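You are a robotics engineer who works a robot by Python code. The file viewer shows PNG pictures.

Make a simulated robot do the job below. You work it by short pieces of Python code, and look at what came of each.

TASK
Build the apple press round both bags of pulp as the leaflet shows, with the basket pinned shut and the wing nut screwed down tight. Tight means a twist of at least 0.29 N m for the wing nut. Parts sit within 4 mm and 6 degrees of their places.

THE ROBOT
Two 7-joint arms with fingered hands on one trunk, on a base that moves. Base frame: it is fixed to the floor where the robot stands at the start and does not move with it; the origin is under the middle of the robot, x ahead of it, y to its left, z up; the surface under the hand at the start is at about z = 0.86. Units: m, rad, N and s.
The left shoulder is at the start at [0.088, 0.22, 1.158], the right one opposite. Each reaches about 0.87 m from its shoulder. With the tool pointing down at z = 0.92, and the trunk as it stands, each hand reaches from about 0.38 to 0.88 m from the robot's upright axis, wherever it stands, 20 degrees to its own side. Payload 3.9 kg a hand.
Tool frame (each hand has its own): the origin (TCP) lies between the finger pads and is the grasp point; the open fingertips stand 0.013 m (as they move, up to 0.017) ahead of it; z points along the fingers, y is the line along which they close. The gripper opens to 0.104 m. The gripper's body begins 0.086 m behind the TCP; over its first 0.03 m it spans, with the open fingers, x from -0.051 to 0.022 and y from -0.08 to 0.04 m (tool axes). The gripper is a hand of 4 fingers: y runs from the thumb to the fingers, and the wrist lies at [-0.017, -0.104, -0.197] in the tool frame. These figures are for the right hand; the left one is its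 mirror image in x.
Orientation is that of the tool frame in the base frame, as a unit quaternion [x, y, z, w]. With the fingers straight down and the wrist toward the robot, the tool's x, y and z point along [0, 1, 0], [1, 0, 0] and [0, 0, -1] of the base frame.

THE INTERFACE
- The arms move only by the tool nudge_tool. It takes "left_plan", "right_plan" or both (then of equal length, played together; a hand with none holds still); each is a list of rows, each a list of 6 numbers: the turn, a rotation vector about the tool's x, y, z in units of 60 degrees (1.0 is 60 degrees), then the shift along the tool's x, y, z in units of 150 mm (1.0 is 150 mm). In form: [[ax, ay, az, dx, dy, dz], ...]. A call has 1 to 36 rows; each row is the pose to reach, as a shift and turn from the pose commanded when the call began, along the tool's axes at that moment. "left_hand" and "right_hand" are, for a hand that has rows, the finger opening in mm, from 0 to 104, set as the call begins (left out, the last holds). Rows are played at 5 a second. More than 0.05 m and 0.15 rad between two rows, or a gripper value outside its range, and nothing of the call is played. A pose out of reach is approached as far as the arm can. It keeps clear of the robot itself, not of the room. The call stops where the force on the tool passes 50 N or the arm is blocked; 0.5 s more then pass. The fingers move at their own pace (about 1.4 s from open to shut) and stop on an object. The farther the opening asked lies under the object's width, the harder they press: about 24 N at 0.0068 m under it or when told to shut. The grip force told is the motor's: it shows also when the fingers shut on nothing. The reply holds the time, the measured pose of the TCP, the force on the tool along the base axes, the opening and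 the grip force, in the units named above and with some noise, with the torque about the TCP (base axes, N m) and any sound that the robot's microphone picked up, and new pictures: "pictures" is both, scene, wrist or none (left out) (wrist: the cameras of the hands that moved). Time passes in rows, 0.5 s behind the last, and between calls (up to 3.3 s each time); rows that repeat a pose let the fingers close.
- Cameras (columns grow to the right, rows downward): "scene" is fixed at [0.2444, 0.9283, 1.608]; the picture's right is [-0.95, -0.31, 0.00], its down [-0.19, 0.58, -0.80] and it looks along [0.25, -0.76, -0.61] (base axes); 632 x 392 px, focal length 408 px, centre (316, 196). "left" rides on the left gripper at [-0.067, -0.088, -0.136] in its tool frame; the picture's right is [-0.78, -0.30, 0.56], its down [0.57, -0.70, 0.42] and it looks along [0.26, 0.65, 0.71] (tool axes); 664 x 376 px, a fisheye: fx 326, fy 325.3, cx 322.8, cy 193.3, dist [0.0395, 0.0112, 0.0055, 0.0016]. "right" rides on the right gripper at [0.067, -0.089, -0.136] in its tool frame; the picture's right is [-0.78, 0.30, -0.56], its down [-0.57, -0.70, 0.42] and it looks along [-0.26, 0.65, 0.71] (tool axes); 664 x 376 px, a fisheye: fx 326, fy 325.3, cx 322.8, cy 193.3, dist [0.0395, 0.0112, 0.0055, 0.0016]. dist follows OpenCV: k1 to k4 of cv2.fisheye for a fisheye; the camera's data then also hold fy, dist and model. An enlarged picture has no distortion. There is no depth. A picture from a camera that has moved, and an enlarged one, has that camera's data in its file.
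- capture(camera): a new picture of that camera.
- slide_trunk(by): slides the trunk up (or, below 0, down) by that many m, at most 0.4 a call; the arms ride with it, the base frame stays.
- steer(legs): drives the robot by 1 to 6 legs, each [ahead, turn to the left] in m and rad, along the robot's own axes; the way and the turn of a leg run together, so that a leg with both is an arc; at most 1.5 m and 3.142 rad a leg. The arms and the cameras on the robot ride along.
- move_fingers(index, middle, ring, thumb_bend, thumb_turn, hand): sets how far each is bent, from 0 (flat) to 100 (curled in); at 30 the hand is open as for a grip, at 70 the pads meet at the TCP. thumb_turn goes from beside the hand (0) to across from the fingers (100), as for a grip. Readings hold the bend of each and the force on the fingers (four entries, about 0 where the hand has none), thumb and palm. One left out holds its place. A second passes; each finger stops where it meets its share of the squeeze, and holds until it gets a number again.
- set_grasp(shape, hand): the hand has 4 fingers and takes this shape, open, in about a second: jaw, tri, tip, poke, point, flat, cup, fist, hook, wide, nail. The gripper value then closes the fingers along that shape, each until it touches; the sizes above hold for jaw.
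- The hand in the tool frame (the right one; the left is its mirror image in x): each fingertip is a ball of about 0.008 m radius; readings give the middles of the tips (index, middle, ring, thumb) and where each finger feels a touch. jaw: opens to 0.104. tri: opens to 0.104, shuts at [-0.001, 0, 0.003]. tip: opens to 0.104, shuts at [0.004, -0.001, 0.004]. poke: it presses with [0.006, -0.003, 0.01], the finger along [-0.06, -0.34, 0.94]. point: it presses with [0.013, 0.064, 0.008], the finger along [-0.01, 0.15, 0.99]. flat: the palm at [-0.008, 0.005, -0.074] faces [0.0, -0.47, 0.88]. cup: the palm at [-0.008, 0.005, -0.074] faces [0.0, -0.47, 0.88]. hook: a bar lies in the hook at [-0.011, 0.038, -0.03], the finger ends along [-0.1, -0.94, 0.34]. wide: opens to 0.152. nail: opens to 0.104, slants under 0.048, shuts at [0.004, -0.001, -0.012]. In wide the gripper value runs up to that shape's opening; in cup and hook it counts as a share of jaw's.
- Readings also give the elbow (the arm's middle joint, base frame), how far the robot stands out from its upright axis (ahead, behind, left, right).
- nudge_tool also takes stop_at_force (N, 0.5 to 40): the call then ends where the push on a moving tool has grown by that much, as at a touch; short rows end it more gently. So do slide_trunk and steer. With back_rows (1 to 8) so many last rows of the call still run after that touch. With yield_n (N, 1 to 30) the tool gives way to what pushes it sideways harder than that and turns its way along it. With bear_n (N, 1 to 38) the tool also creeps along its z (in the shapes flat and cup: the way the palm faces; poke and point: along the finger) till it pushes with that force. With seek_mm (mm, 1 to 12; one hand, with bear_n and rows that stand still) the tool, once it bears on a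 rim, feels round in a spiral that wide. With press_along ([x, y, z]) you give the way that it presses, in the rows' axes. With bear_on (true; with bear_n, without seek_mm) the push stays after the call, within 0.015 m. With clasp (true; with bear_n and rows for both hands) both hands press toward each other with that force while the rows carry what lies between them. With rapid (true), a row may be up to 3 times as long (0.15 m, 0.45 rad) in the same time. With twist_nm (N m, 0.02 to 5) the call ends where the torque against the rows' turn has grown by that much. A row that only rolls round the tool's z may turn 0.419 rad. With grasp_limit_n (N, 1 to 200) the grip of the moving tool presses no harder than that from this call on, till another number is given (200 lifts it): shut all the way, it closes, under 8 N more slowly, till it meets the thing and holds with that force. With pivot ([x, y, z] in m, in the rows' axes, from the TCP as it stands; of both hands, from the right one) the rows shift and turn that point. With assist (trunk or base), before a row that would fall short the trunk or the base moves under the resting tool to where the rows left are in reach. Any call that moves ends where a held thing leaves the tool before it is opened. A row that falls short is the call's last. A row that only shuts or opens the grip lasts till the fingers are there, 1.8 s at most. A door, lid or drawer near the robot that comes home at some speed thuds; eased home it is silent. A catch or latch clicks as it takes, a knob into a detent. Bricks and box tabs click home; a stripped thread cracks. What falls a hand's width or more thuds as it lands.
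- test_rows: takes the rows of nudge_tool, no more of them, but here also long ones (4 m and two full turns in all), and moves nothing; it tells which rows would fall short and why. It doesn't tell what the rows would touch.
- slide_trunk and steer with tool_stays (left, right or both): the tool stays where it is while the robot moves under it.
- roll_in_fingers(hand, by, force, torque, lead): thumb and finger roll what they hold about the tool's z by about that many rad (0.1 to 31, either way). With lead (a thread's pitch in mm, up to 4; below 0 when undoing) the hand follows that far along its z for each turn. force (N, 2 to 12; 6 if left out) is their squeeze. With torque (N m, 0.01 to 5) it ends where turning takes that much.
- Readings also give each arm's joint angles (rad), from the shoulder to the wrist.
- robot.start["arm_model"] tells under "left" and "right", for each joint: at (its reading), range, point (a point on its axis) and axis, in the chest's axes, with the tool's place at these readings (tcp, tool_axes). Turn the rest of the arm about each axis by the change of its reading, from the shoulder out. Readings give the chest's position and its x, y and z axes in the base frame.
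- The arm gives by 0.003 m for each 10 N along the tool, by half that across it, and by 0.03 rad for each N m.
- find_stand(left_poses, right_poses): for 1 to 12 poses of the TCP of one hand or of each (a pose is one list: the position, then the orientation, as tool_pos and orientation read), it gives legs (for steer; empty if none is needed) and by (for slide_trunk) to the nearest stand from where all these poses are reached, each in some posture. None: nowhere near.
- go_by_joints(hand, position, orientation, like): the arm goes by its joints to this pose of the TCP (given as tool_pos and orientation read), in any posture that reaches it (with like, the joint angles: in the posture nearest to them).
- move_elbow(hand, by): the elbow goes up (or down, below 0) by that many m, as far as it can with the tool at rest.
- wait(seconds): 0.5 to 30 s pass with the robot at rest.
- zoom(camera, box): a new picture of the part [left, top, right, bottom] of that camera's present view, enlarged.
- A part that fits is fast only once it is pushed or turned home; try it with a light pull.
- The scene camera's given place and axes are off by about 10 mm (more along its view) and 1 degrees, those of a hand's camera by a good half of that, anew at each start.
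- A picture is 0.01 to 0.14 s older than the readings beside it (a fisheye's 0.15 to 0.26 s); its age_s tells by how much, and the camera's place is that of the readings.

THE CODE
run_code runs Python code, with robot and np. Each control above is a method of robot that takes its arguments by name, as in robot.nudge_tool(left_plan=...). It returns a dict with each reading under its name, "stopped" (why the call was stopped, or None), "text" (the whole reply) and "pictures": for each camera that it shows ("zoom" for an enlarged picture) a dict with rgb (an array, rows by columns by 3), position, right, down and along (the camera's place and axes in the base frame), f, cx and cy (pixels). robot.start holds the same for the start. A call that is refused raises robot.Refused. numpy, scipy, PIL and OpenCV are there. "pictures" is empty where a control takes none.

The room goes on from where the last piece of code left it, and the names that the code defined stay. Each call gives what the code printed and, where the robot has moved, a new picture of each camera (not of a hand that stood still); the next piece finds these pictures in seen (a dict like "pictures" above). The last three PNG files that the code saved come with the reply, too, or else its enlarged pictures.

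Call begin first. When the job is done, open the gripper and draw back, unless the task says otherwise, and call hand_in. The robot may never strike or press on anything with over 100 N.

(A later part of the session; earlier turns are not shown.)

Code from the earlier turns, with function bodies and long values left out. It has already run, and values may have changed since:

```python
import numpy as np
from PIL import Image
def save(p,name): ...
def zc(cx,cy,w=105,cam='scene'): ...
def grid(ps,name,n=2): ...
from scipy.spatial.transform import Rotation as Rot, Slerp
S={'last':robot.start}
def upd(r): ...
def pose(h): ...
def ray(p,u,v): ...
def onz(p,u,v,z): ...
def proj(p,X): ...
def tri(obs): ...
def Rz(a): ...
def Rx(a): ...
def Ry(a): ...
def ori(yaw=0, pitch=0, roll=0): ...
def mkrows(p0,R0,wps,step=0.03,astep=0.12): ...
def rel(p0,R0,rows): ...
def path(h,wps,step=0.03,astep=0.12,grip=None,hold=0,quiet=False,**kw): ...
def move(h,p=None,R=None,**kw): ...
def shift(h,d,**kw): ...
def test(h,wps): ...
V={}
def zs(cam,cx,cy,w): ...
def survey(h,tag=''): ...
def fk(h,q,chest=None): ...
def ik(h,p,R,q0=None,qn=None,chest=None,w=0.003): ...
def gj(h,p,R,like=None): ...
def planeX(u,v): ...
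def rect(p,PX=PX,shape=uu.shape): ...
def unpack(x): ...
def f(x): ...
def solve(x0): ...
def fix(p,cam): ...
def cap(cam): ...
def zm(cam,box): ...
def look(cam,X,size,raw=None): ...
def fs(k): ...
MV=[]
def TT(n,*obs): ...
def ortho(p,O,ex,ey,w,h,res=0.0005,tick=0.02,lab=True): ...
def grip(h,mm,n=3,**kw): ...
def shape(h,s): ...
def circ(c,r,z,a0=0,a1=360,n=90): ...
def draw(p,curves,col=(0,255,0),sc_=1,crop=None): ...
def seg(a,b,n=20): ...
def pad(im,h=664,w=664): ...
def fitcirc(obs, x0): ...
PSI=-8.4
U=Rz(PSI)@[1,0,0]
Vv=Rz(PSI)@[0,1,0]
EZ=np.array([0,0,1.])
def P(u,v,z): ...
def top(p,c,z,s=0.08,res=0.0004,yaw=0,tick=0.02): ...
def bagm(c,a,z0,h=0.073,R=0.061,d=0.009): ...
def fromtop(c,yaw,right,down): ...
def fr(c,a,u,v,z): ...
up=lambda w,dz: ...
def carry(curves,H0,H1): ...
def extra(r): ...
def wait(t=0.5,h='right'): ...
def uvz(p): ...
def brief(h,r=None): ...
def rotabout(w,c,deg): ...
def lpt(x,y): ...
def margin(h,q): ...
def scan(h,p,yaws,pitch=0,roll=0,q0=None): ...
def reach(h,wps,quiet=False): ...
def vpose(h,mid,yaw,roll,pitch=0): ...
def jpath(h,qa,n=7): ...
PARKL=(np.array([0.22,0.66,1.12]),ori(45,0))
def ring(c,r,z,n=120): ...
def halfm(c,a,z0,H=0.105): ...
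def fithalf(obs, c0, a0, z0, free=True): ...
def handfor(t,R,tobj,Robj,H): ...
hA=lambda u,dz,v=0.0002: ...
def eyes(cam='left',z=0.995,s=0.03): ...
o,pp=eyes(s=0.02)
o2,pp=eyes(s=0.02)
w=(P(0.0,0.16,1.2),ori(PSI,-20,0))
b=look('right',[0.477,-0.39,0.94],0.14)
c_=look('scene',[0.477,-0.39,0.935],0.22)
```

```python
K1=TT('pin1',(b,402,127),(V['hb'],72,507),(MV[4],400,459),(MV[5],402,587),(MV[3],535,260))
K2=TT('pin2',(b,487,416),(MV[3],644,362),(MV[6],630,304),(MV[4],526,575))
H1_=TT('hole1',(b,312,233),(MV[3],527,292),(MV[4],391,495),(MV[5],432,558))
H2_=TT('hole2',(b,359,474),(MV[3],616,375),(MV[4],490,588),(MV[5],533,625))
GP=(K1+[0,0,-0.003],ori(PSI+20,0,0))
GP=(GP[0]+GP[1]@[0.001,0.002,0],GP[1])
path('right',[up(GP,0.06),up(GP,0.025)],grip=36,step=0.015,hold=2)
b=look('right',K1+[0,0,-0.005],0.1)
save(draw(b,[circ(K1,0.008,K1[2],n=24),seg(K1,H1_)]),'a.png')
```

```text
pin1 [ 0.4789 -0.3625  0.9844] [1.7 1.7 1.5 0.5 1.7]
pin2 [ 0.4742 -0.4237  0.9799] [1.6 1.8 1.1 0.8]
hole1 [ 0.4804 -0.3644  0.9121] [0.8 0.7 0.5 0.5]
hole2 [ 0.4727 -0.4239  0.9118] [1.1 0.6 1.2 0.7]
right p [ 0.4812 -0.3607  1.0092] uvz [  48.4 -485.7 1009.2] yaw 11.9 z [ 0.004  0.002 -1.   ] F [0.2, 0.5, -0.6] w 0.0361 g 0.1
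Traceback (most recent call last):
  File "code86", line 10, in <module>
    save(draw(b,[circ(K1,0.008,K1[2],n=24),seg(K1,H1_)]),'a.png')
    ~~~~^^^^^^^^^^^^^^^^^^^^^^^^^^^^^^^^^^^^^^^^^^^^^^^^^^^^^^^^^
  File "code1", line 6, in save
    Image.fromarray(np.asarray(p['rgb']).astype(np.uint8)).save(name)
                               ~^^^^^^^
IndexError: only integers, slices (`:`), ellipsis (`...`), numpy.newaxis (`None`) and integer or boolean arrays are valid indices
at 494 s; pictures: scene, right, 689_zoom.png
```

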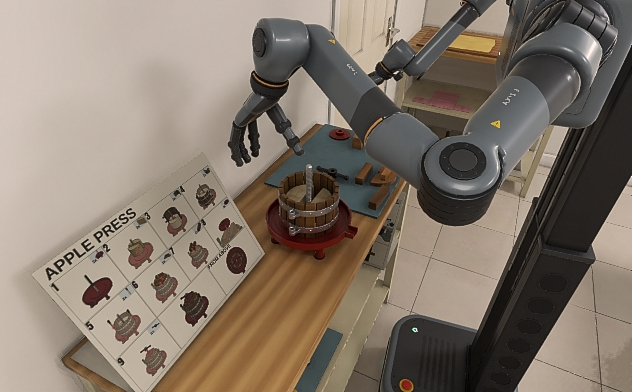

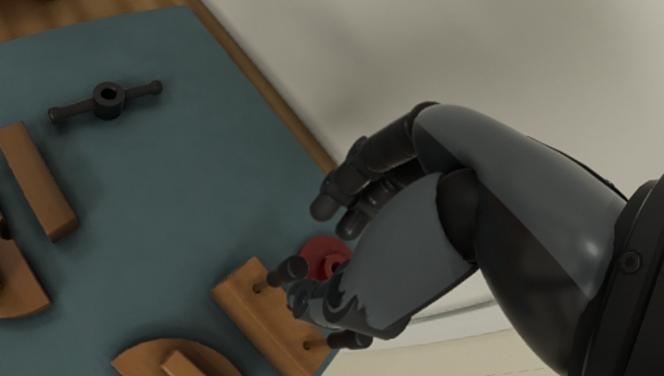

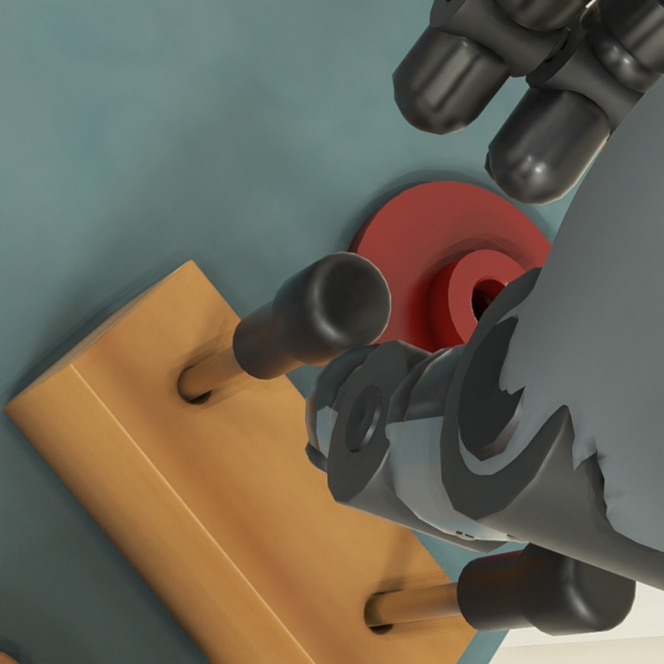

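```python
def save(p,name):
    Image.fromarray(np.asarray(p['rgb'] if isinstance(p,dict) else p).astype(np.uint8)).save(name)
w=[([0.40,0.50,1.2],ori(10,-10)),PARKL]
if reach('left',w): path('left',w)
c_=look('scene',[0.478,-0.385,0.96],0.2)
cv=[circ(K1,0.008,K1[2],n=24),seg(K1,H1_)]
grid([draw(b,cv),pad(draw(c_,cv))],'a.png')
```

```text
every row is in reach
left p [0.2188 0.6596 1.1177] uvz [-360.3  485.3 1117.7] yaw 44.7 z [ 0.    -0.004 -1.   ] F [-0.1, 0.9, -0.5] w 0.1028 g 0.0
at 498 s; pictures: scene, left, a.png
```

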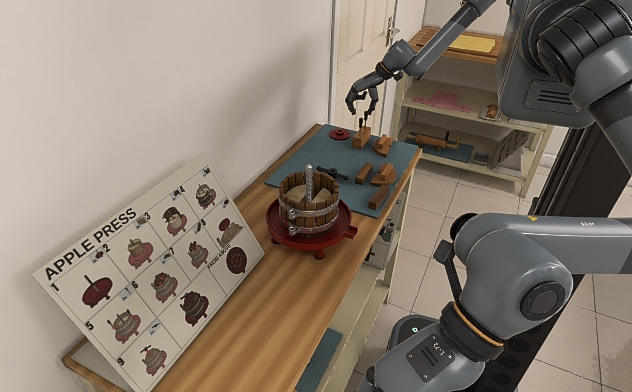

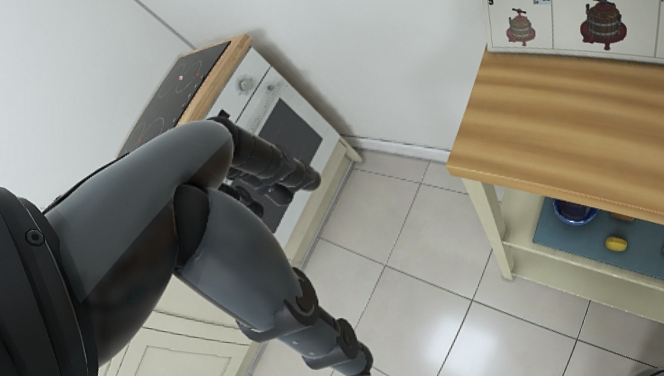

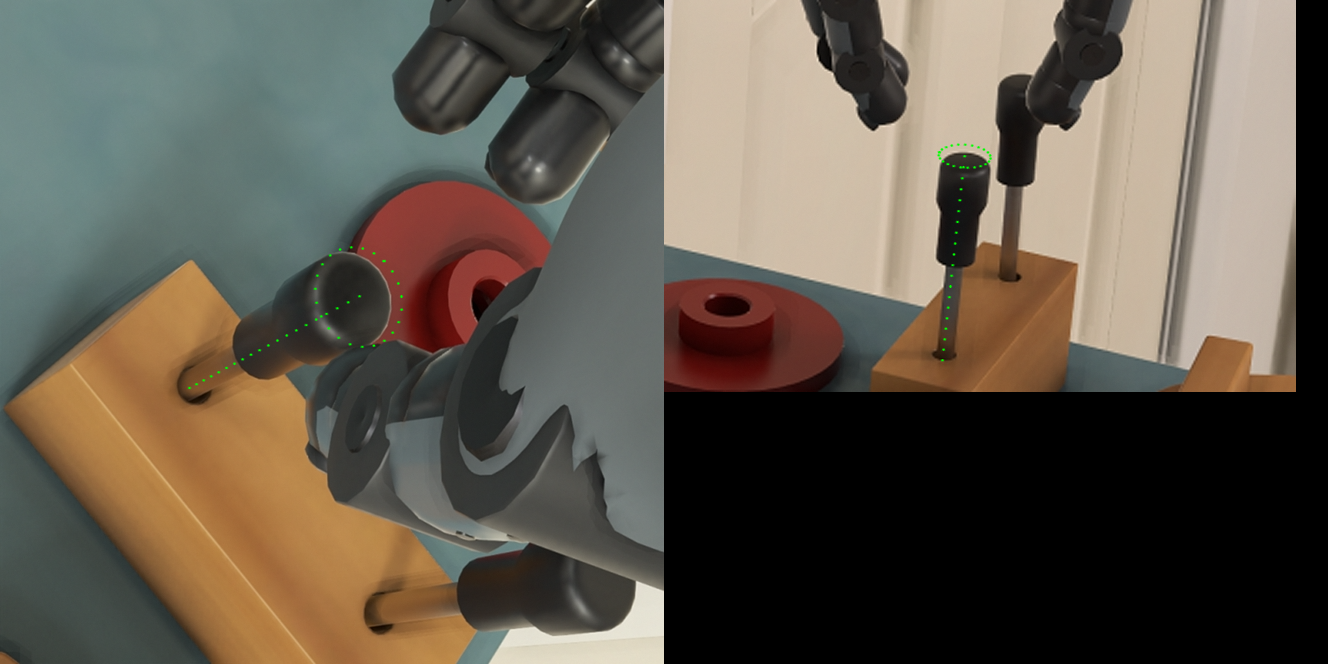

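```python
K1=tri([(b,352,298),(c_,300,161)])[0];print(K1)
GP=(K1+[0,0,-0.0035]+GP[1]@[0.001,-0.002,0],GP[1])
move('right',*GP,step=0.005,stop_at_force=3,hold=1)
grip('right',0,6,grasp_limit_n=14);print(S['last']['right_touch'])
shift('right',[0,0,0.065],step=0.004,stop_at_force=5,hold=2);print(S['last'].get('right_mean force'))
p,R=pose('right')
b=look('right',p+[0,0,-0.05],0.13);c_=look('scene',p+[0,0,-0.05],0.22)
grid([b['rgb'],pad(c_['rgb'])],'a.png')
```

```text
[ 0.4788 -0.3621  0.9828]
right p [ 0.4753 -0.3631  0.9798] uvz [  42.9 -489.   979.8] yaw 12.0 z [ 0.006  0.001 -1.   ] F [-0.5, 0.0, -0.7] w 0.0361 g 0.1
  w 0.0076 g 14.4 ff [6.8, 8.4, 0.0, 0.0, 12.1, 0.1] tips [[0.008, 0.012, 0.004], [-0.012, 0.009, 0.004], [-0.03, -0.006, -0.063], [0.0, -0.012, 0.002]] F [1.22, -0.47, 0.16] None
[[0.0047, 0.0081, 0.004], [-0.0075, 0.0046, 0.0051], None, [0.0001, -0.0067, 0.0019]]
right p [ 0.4759 -0.3623  1.0431] uvz [  43.4 -488.1 1043.1] yaw 11.9 z [ 0.003  0.    -1.   ] F [-0.6, -0.1, 0.5] w 0.0063 g 10.0
[-0.06, 0.14, -0.03]
at 507 s; pictures: scene, right, a.png
```

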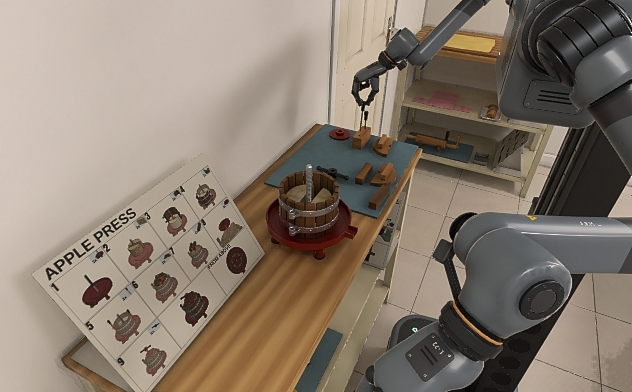

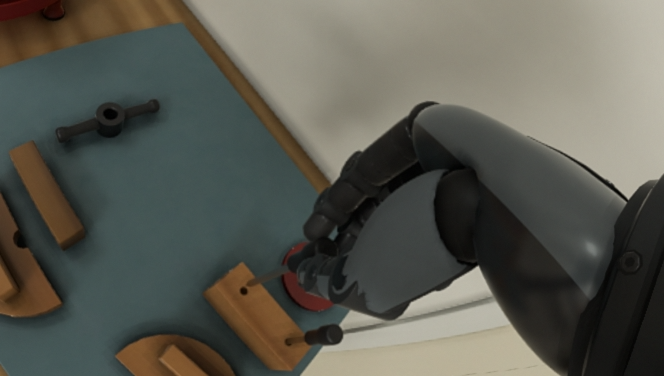

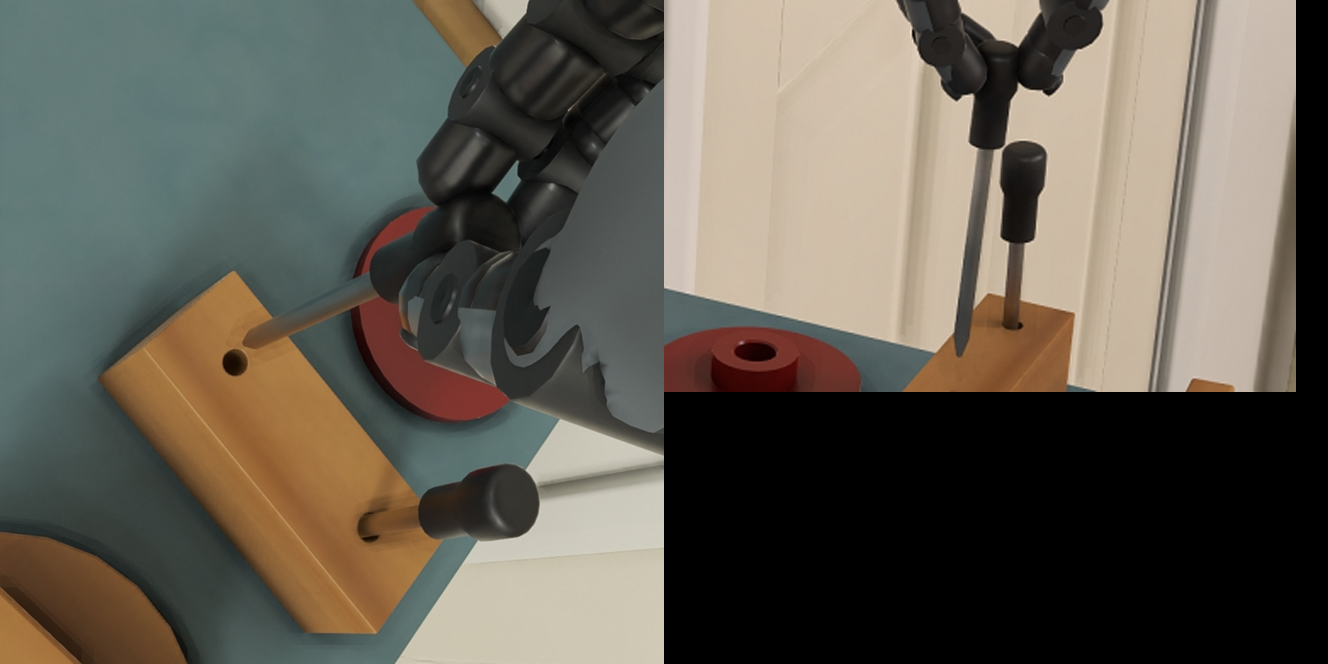

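```python
def axis2(p1,a1,b1,p2,a2,b2):
    n1=np.cross(ray(p1,*a1)[1],ray(p1,*b1)[1]);n2=np.cross(ray(p2,*a2)[1],ray(p2,*b2)[1])
    d=np.cross(n1,n2);d/=np.linalg.norm(d);return d*np.sign(d[2])
tip,e=tri([(b,243,344),(c_,295,356)]);ax=axis2(b,(262,336),(368,288),c_,(298.5,330),(321,152))
p,R=pose('right');tipT=R.T@(tip-p);axT=R.T@ax;print(tip,e,ax,tipT,axT)
def align(axw,R):
    rv=np.cross(axw,EZ);return Rot.from_rotvec(rv/np.linalg.norm(rv)*np.arcsin(np.linalg.norm(rv))).as_matrix()@R
def pinpose(X,yaw):
    R=ori(yaw);R=align(R@axT,R);return (np.array(X)-R@tipT,R)
ER=P(-0.0005,-0.089,0.9995)
w=[(p+[0,0,0.08],R),pinpose([0.49,-0.1,1.04],5),pinpose(ER+[0,0,0.035],5)]
if reach('right',w+[pinpose(ER-[0,0,0.07],5)]):
    path('right',w,step=0.025)
    move('right',*pinpose(ER+[0,0,0.012],5),step=0.006,hold=2,stop_at_force=3)
b=look('right',ER+[0,0,0.01],0.11);c_=look('scene',ER+[0,0,0.03],0.18)
grid([b['rgb'],pad(c_['rgb'])],'a.png')
```

```text
[ 0.4779 -0.3601  0.9322] [0.0003 0.0003] [-0.0275 -0.0229  0.9994] [0.0018 0.0021 0.1109] [-0.017  -0.0288 -0.9994]
every row is in reach
right p [0.494  0.0387 1.1459] uvz [   2.7  -88.8 1145.9] yaw 4.8 z [-0.03  -0.015 -0.999] F [-0.2, 0.0, 0.3] w 0.0063 g 12.6
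right p [0.4938 0.0397 1.1235] uvz [   2.4  -87.8 1123.5] yaw 4.8 z [-0.027 -0.024 -0.999] F [-0.7, 0.4, 0.0] w 0.0063 g 12.2
at 513 s; pictures: scene, right, a.png
```

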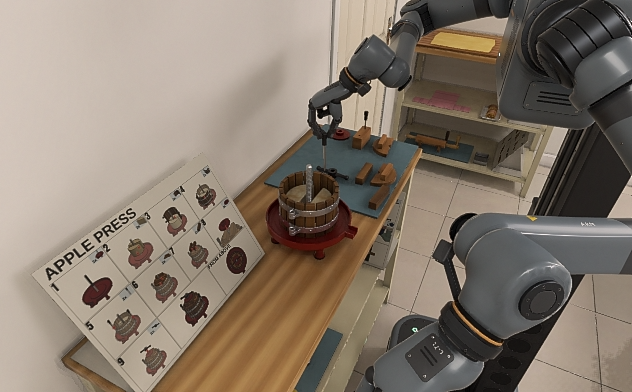

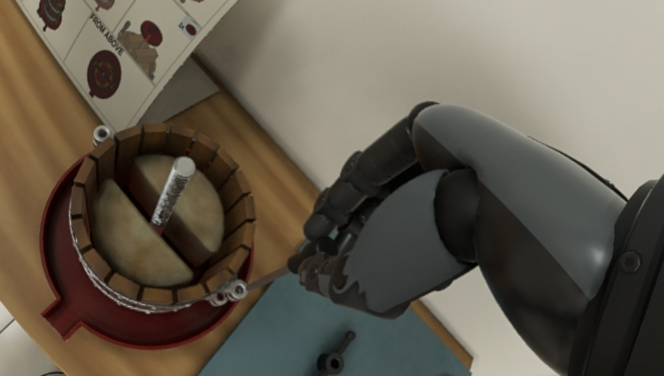

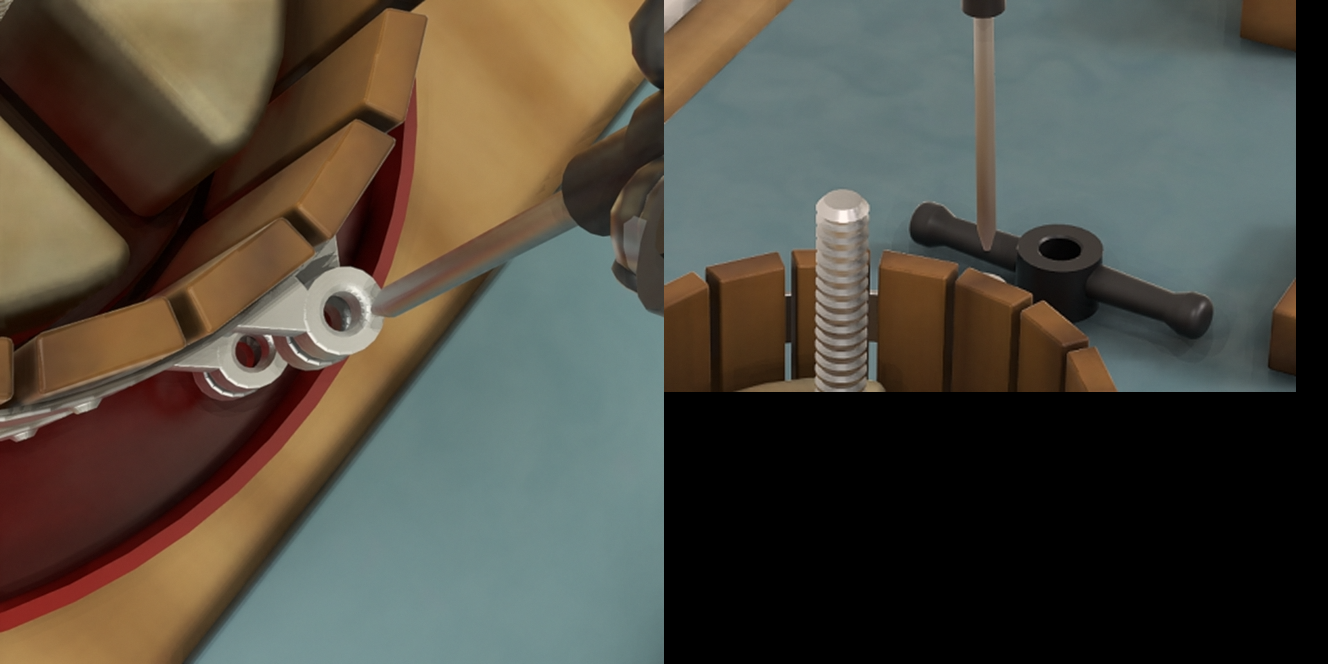

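```python
tip,e=tri([(b,377,310),(c_,323,249)]);ax=axis2(b,(400,298),(563,209),c_,(322.5,225),(320,20))
print(uvz(tip)*1000,e,Rz(-PSI)@ax)
for z in (0.9985,1.0005): print(uvz(onz(b,344,311,z))*1000,uvz(onz(b,250,351,z-0.054))*1000)
p,R=pose('right');print(uvz(p+R@tipT)*1000)
```

```text
[  -0.7483  -92.3552 1010.5178] [0.0003 0.0003] [0.0261 0.0382 0.9989]
[ -0.3002 -89.9982 998.5   ] [ -0.4917 -89.8004 944.5   ]
[  -1.0382  -89.6457 1000.5   ] [ -1.1013 -89.5099 946.5   ]
[   1.3644  -88.6649 1012.6112]
at 513 s; pictures: none, as the robot has not moved
```

```python
p,R=pose('right');tipT=R.T@(tip-p);axT=R.T@ax
ER=P(-0.0006,-0.0898,0.9995)
move('right',*pinpose(ER+[0,0,0.007],5),step=0.002,astep=0.015,hold=3)
b=look('right',ER+[0,0,0.015],0.09);c_=look('scene',ER+[0,0,0.04],0.18)
grid([b['rgb'],pad(c_['rgb'])],'a.png')
```

```text
right p [0.4888 0.0386 1.1208] uvz [  -2.4  -89.6 1120.8] yaw 4.9 z [ 0.002  0.009 -1.   ] F [0.3, -0.5, -0.1] w 0.0063 g 12.4
at 515 s; pictures: scene, right, a.png
```

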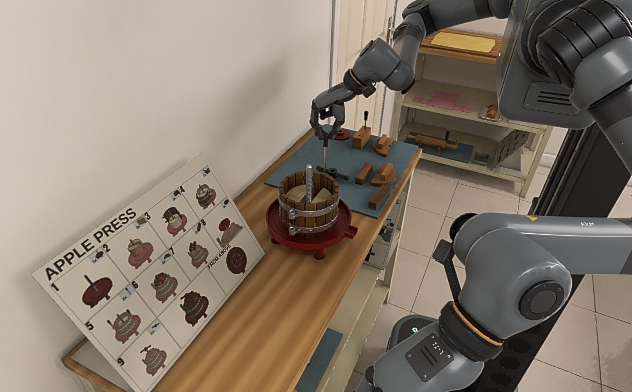

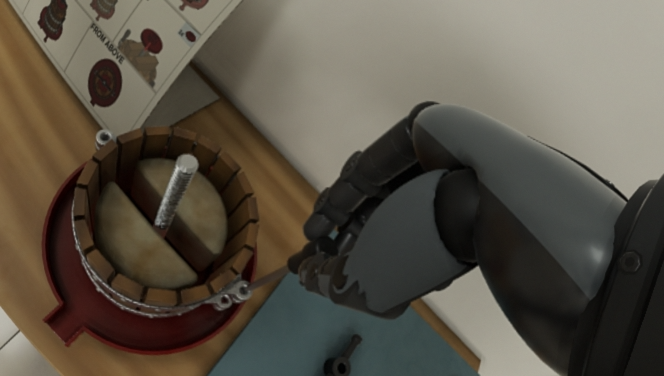

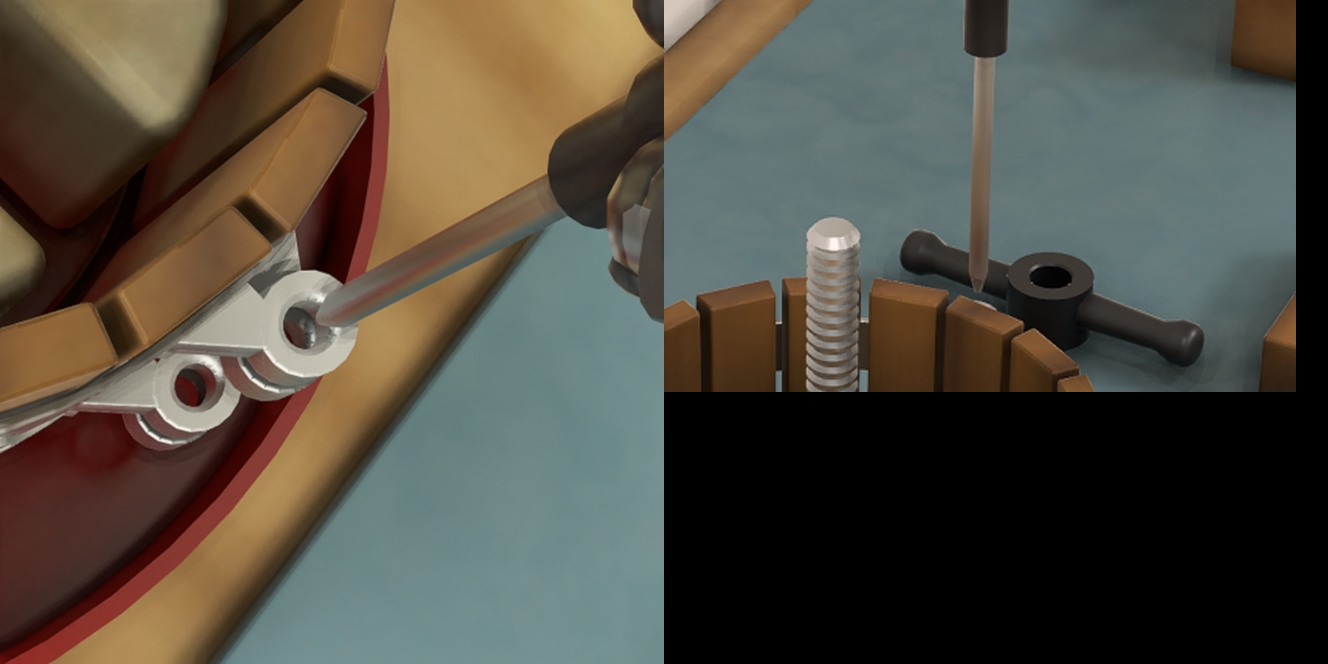

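```python
r=shift('right',[0,0,-0.05],step=0.002,stop_at_force=3,hold=2);print(S['last'].get('right_mean force'))
b=look('right',ER+[0,0,-0.02],0.09)
save(b,'a.png')
```

```text
right p [0.4894 0.0381 1.0704] uvz [  -1.8  -90.  1070.4] yaw 4.9 z [ 0.004  0.007 -1.   ] F [-0.4, 0.3, 0.3] w 0.0074 g 14.2
[-0.2, -0.36, -0.36]
at 521 s; pictures: scene, right, a.png
```

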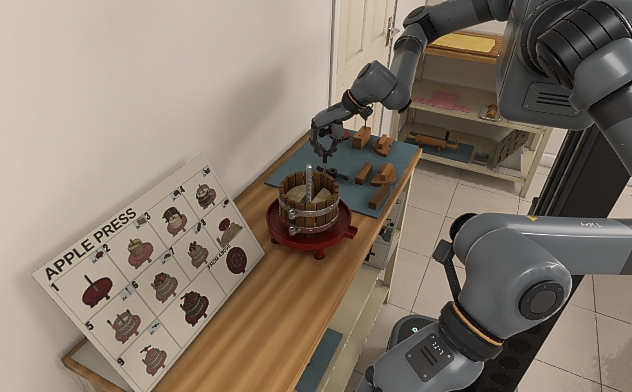

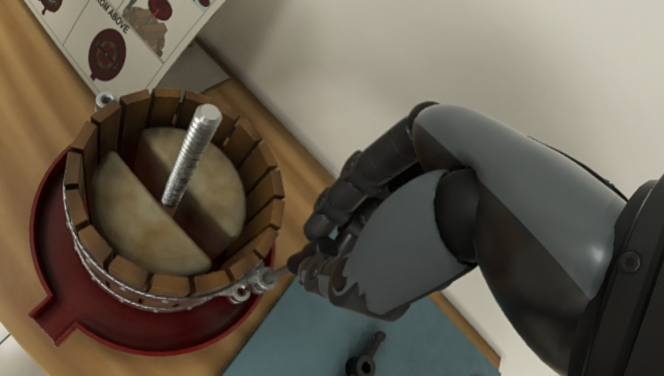

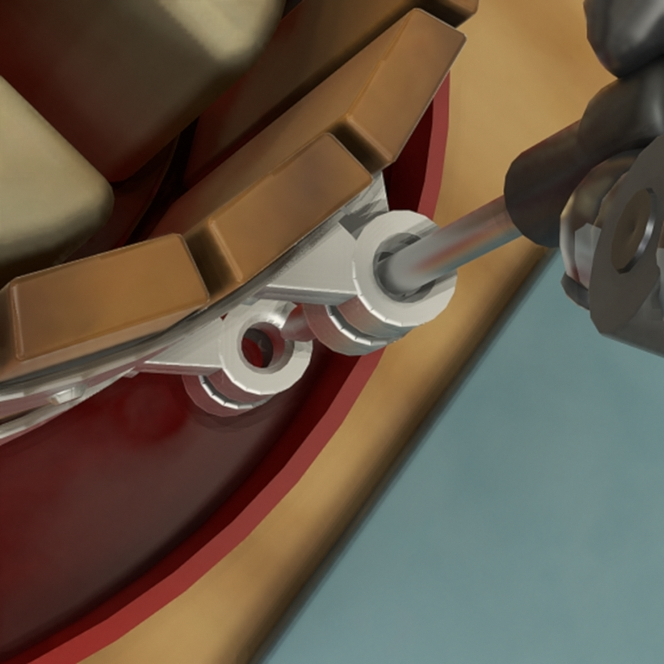

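```python
r=shift('right',[0,0,-0.045],step=0.0015,stop_at_force=3,hold=2);print(wait(),S['last']['right_finger forces'])
b=look('right',ER+[0,0,-0.015],0.09);c_=look('scene',ER+[0,0,0.02],0.16)
grid([b['rgb'],pad(c_['rgb'])],'a.png')
```

```text
right p [0.4886 0.0387 1.0303] uvz [  -2.6  -89.5 1030.3] yaw 4.9 z [ 0.004  0.007 -1.   ] F [0.0, 0.2, 0.6] w 0.0069 g 11.9
   >> stopped in row 29 (right hand): the force on the tool changed by as much as was asked; the commanded pose now lies on the row's line, as far along as the tool got
[ 0.   -0.27  1.38] [7.5, 6.5, 0.1, 0.1, 10.0, 0.1]
at 528 s; pictures: scene, right, a.png
```

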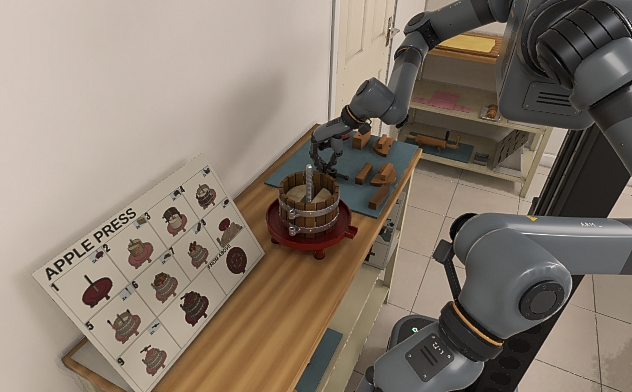

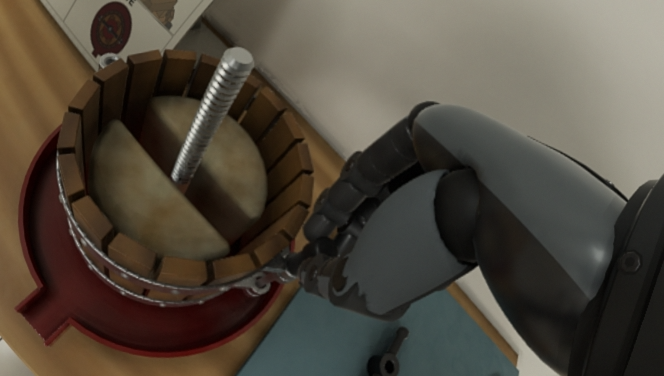

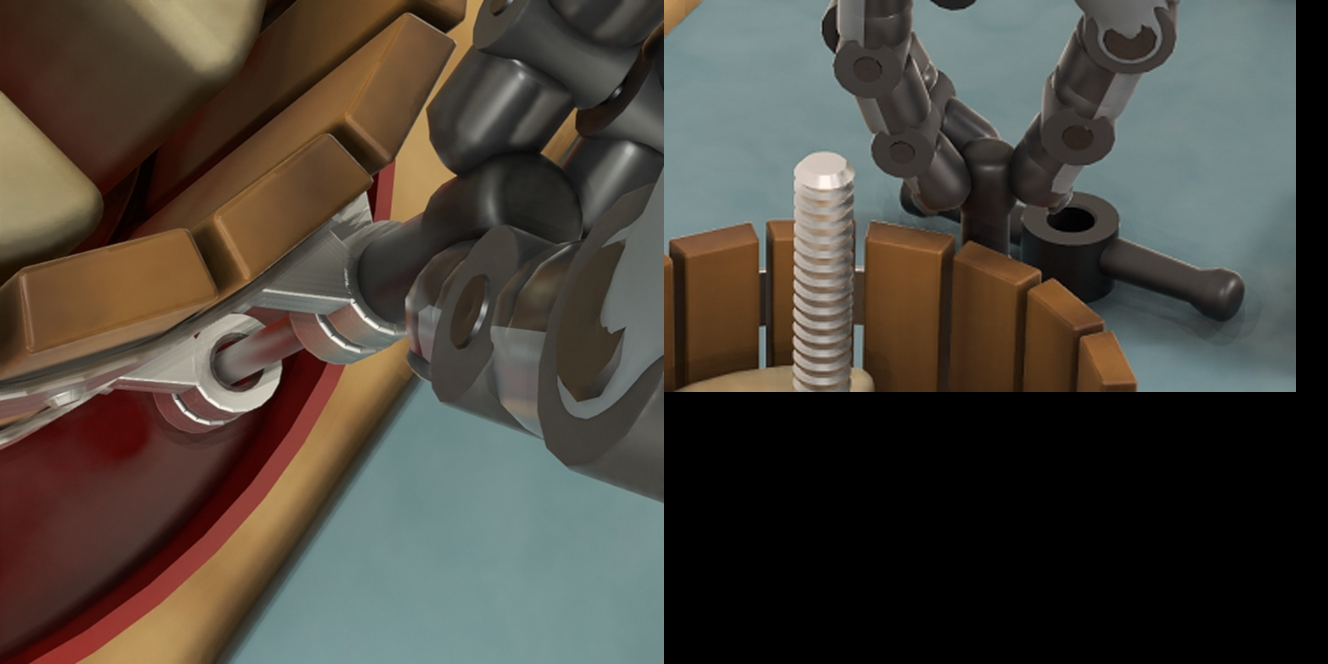

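```python
grip('right',34,5)
shift('right',[0,0,0.04],step=0.008,stop_at_force=3,quiet=True)
K2=np.array([0.4742,-0.4237,0.9825]);R=ori(12)
GP=(K2+[0,0,-0.0035]+R@[0.001,-0.002,0],R)
w=[([0.49,-0.05,1.09],R),up(GP,0.07),up(GP,0.025)]
if reach('right',w+[GP]): path('right',w,grip=36,step=0.025,hold=2)
b=look('right',K2+[0,0,-0.005],0.1);c_=look('scene',K2+[0,0,-0.02],0.2)
cv=[circ(K2,0.008,K2[2],n=24),seg(K2,H2_)]
grid([draw(b,cv),pad(draw(c_,cv))],'a.png')
```

```text
w 0.0349 g 0.2 ff [0.0, 0.0, 0.0, 0.0, 0.1, 0.0] tips [[0.01, 0.024, 0.004], [-0.012, 0.025, 0.003], [-0.03, -0.006, -0.054], [-0.0, -0.025, 0.002]] F [0.18, -0.04, 0.25] None
every row is in reach
right p [ 0.4724 -0.4223  1.0039] uvz [  48.7 -548.  1003.9] yaw 12.2 z [ 0.003  0.    -1.   ] F [1.0, 1.1, -0.3] w 0.0363 g 0.1
at 537 s; pictures: scene, right, a.png
```

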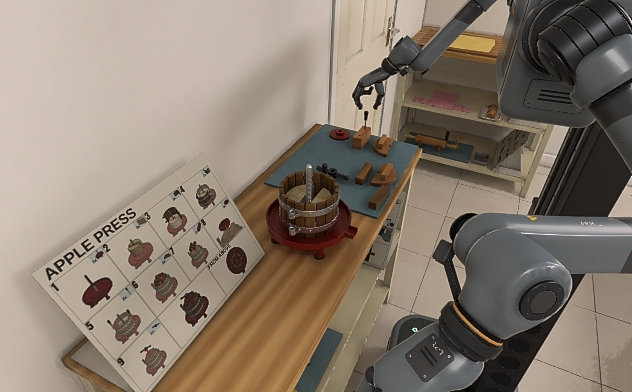

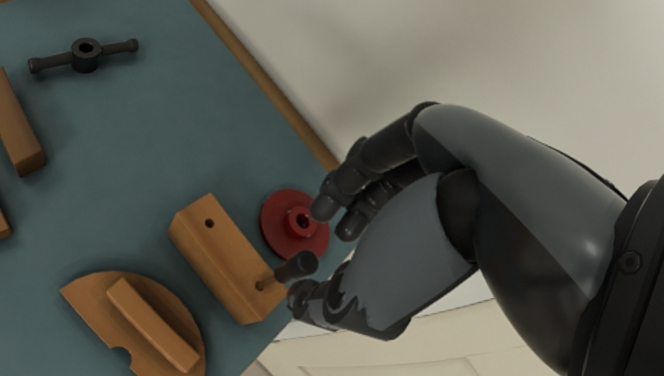

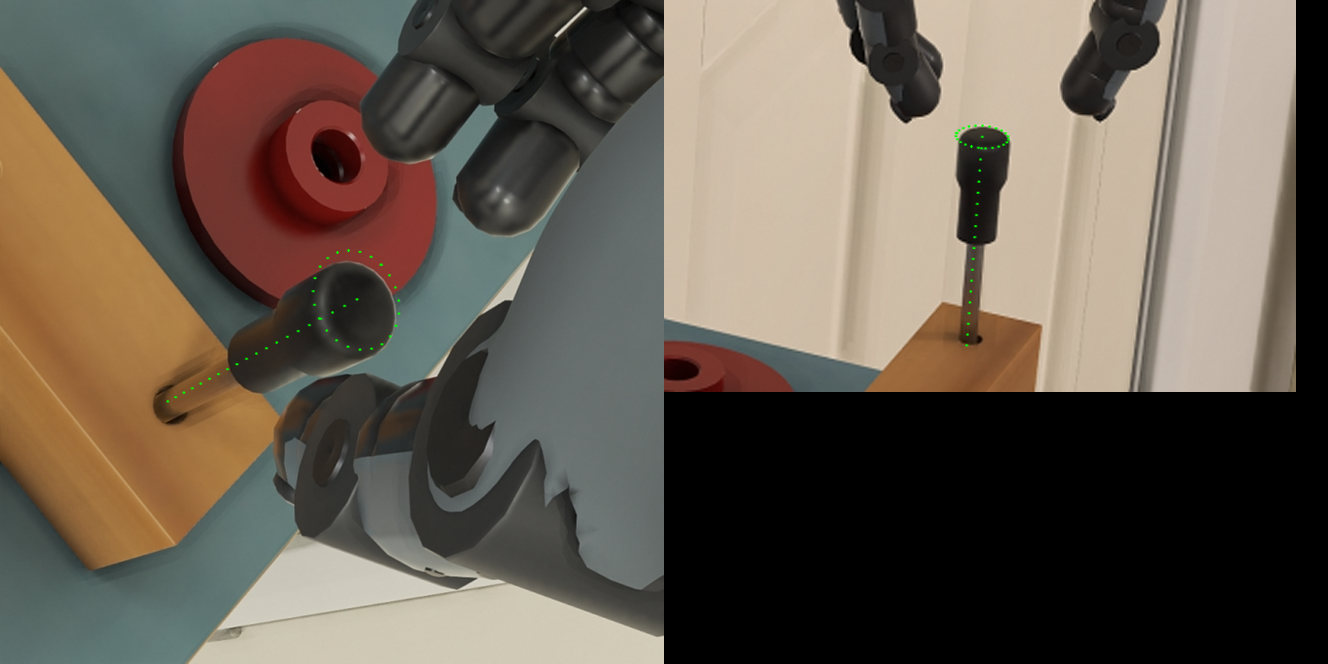

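```python
K2=tri([(b,359,309),(c_,320,135)])[0];print(K2)
GP=(K2+[0,0,-0.0035]+GP[1]@[0.001,-0.0015,0],GP[1])
move('right',*GP,step=0.005,stop_at_force=3,hold=1)
grip('right',0,6,grasp_limit_n=14)
r=shift('right',[0,0,0.065],step=0.004,stop_at_force=5,hold=2)
tipT=np.array([0,0.001,0.1125]);axT=np.array([0,0,-1.0]);axT=axT+[1e-4,0,0]
EL=P(0.0,0.0888,0.9995)
p,R=pose('right')
w=[(p+[0,0,0.08],R),pinpose([0.48,-0.1,1.08],12),pinpose(P(-0.04,0.0,1.10),20),pinpose(EL+[0,0,0.09],20),pinpose(EL+[0,0,0.04],20)]
if not r['stopped'] and reach('right',w+[pinpose(EL-[0,0,0.08],20)]):
    path('right',w,step=0.025)
    move('right',*pinpose(EL+[0,0,0.02],20),step=0.006,hold=2,stop_at_force=3)
b=look('right',EL+[0,0,0.02],0.11);c_=look('scene',EL+[0,0,0.035],0.2)
grid([b['rgb'],pad(c_['rgb'])],'a.png');print(S['last']['right_joint angles'],S['last']['right_elbow'])
```

```text
[ 0.4737 -0.425   0.9823]
right p [ 0.4713 -0.4262  0.9781] uvz [  48.2 -552.   978.1] yaw 12.2 z [ 0.003  0.    -1.   ] F [-0.2, 0.2, 0.2] w 0.0363 g 0.0
  w 0.007 g 14.0 ff [7.8, 5.8, 0.0, 0.0, 11.1, 0.1] tips [[0.008, 0.011, 0.004], [-0.011, 0.005, 0.003], [-0.03, -0.005, -0.064], [0.001, -0.014, 0.002]] F [0.29, -0.12, 0.07] None
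right p [ 0.4721 -0.4248  1.0422] uvz [  48.7 -550.5 1042.2] yaw 12.2 z [ 0.003  0.    -1.   ] F [-0.2, 0.5, 0.0] w 0.0066 g 14.4
every row is in reach
right p [0.5202 0.2137 1.1531] uvz [   3.    88.2 1153.1] yaw 19.7 z [-0.005  0.006 -1.   ] F [-0.5, 1.2, -0.3] w 0.0059 g 13.7
right p [0.5158 0.2166 1.1331] uvz [  -1.7   90.4 1133.1] yaw 20.2 z [-0.003 -0.005 -1.   ] F [-0.5, -0.4, 0.7] w 0.0059 g 13.6
[1.431, 0.209, -1.576, 1.552, 0.733, -1.175, 1.531] [0.3776, -0.1763, 1.3964]
at 555 s; pictures: scene, right, a.png
```

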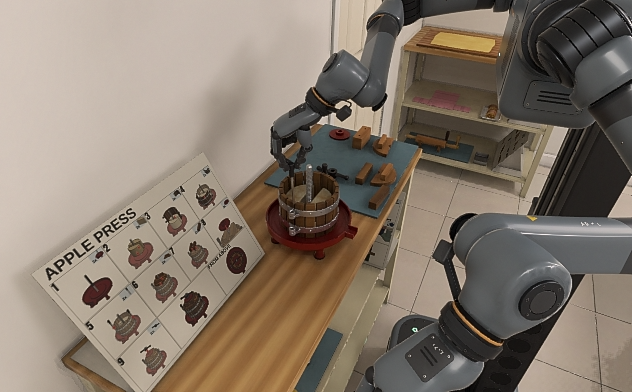

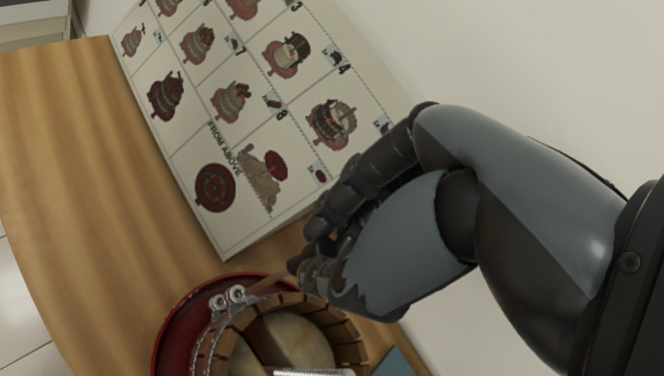

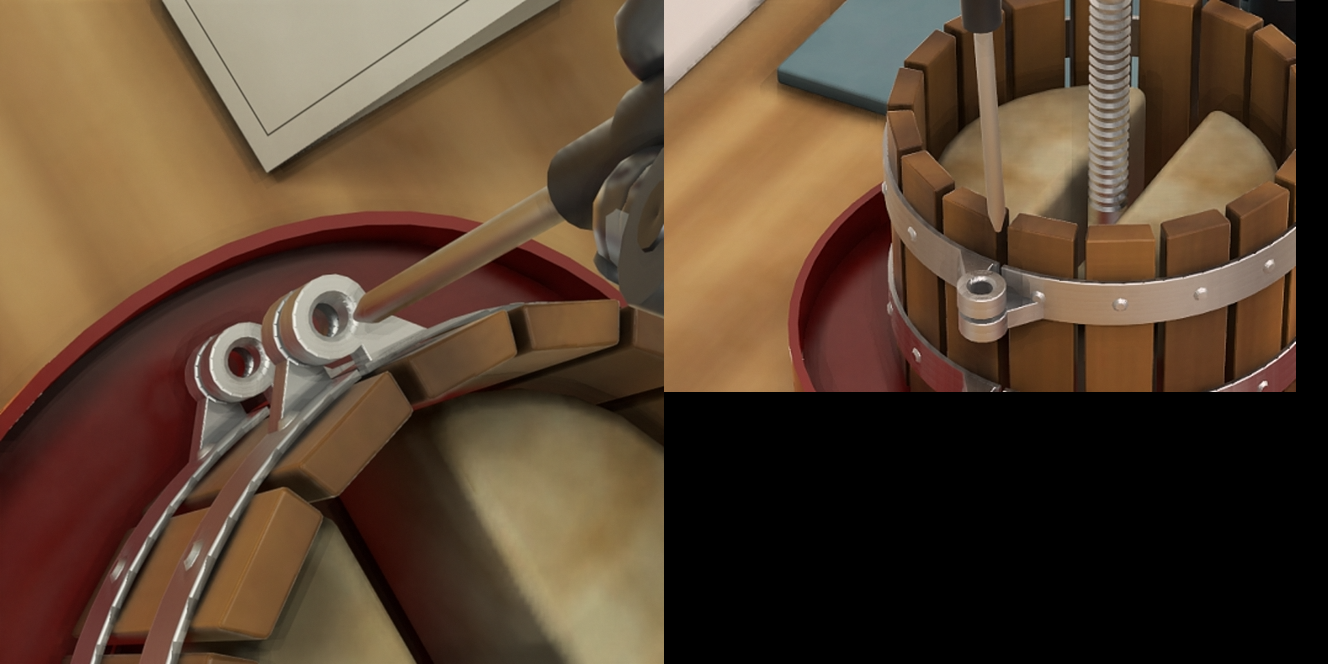

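```python
tip,e=tri([(b,359,313),(c_,335,230)]);ax=axis2(b,(380,295),(551,202),c_,(331.5,205),(320,35))
EL,e2=tri([(b,330,314),(c_,317,285)])
print(uvz(tip)*1000,e,Rz(-PSI)@ax,uvz(EL)*1000,e2)
p,R=pose('right');tipT=R.T@(tip-p);axT=R.T@ax;print(tipT)
move('right',*pinpose(EL+[0,0,0.006],20),step=0.002,astep=0.015,hold=3,stop_at_force=3)
b=look('right',EL+[0,0,0.015],0.09);c_=look('scene',EL+[0,0,0.015],0.2)
grid([b['rgb'],pad(c_['rgb'])],'a.png')
```

```text
[  -4.9214   87.181  1023.1286] [0.0012 0.0012] [0.0345 0.0155 0.9993] [  0.7682  88.6881 999.3098] [0.0007 0.0007]
[-0.0009 -0.0038  0.11  ]
right p [0.5175 0.2139 1.1165] uvz [   0.3   88.  1116.5] yaw 19.6 z [ 0.031  0.005 -1.   ] F [-0.3, -0.3, -0.3] w 0.0059 g 14.1
at 557 s; pictures: scene, right, a.png
```

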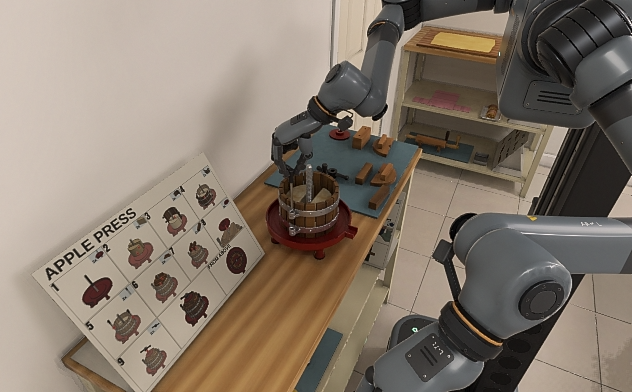

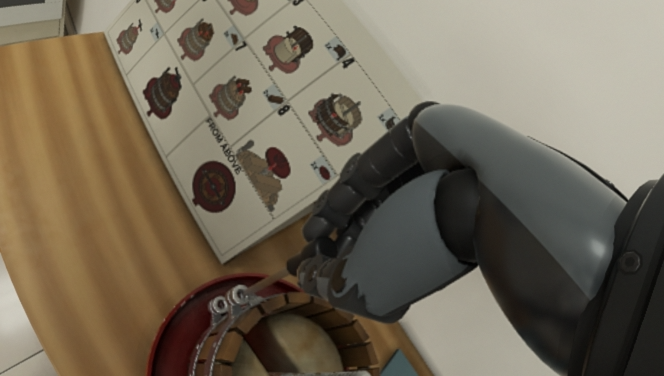

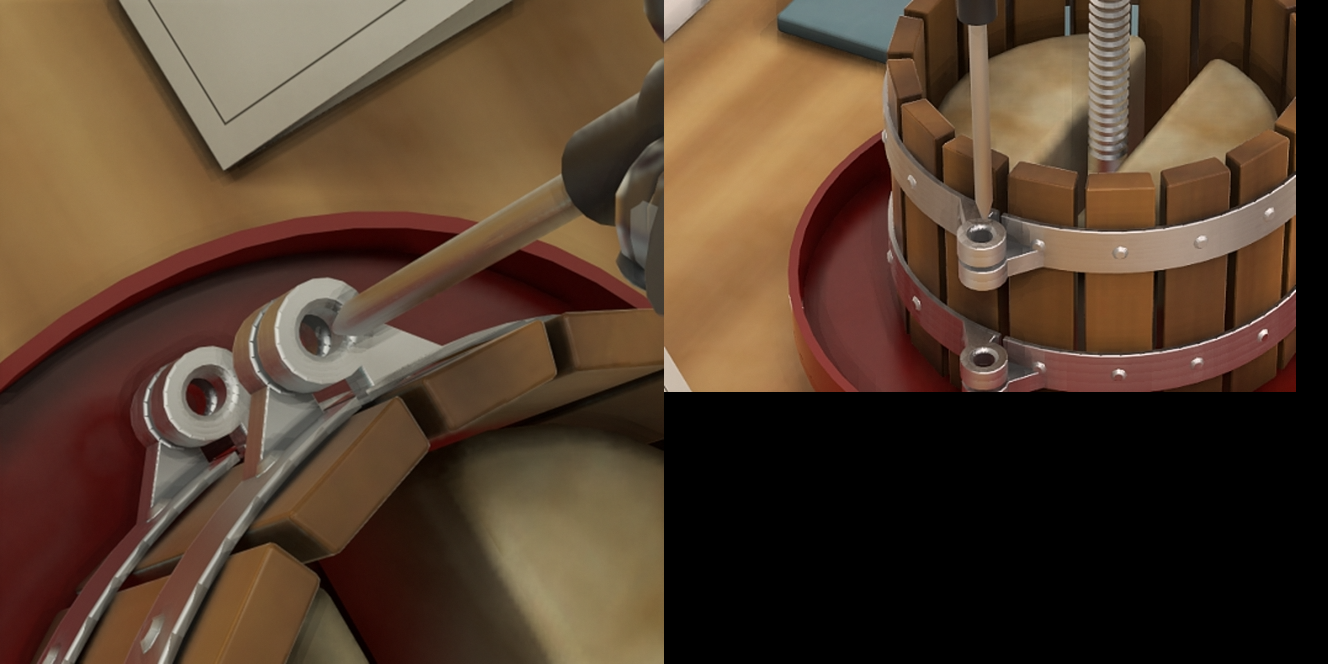

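```python
shift('right',0.0009*U+0.0006*Vv,hold=1,quiet=True)
r=shift('right',[0,0,-0.05],step=0.002,stop_at_force=3,hold=2)
c0=look('scene',EL+[0,0,-0.015],0.2)
if not r['stopped']:
    r=shift('right',[0,0,-0.042],step=0.0015,stop_at_force=3,hold=2);print(wait(),S['last']['right_finger forces'])
c_=look('scene',EL+[0,0,-0.015],0.22)
grid([c0,c_],'a.png')
```

```text
right p [0.5197 0.2146 1.0653] uvz [   2.4   89.  1065.3] yaw 19.6 z [ 0.041  0.006 -0.999] F [-0.1, 0.0, -0.1] w 0.0064 g 13.9
right p [0.5187 0.2154 1.0301] uvz [   1.3   89.7 1030.1] yaw 19.6 z [ 0.04   0.008 -0.999] F [0.2, 0.6, 0.8] w 0.0066 g 14.5
   >> stopped in row 28 (right hand): the force on the tool changed by as much as was asked; the commanded pose now lies on the row's line, as far along as the tool got
[-0.19  0.11  0.94] [11.6, 6.0, 0.1, 0.0, 11.8, 0.1]
at 570 s; pictures: scene, right, a.png
```

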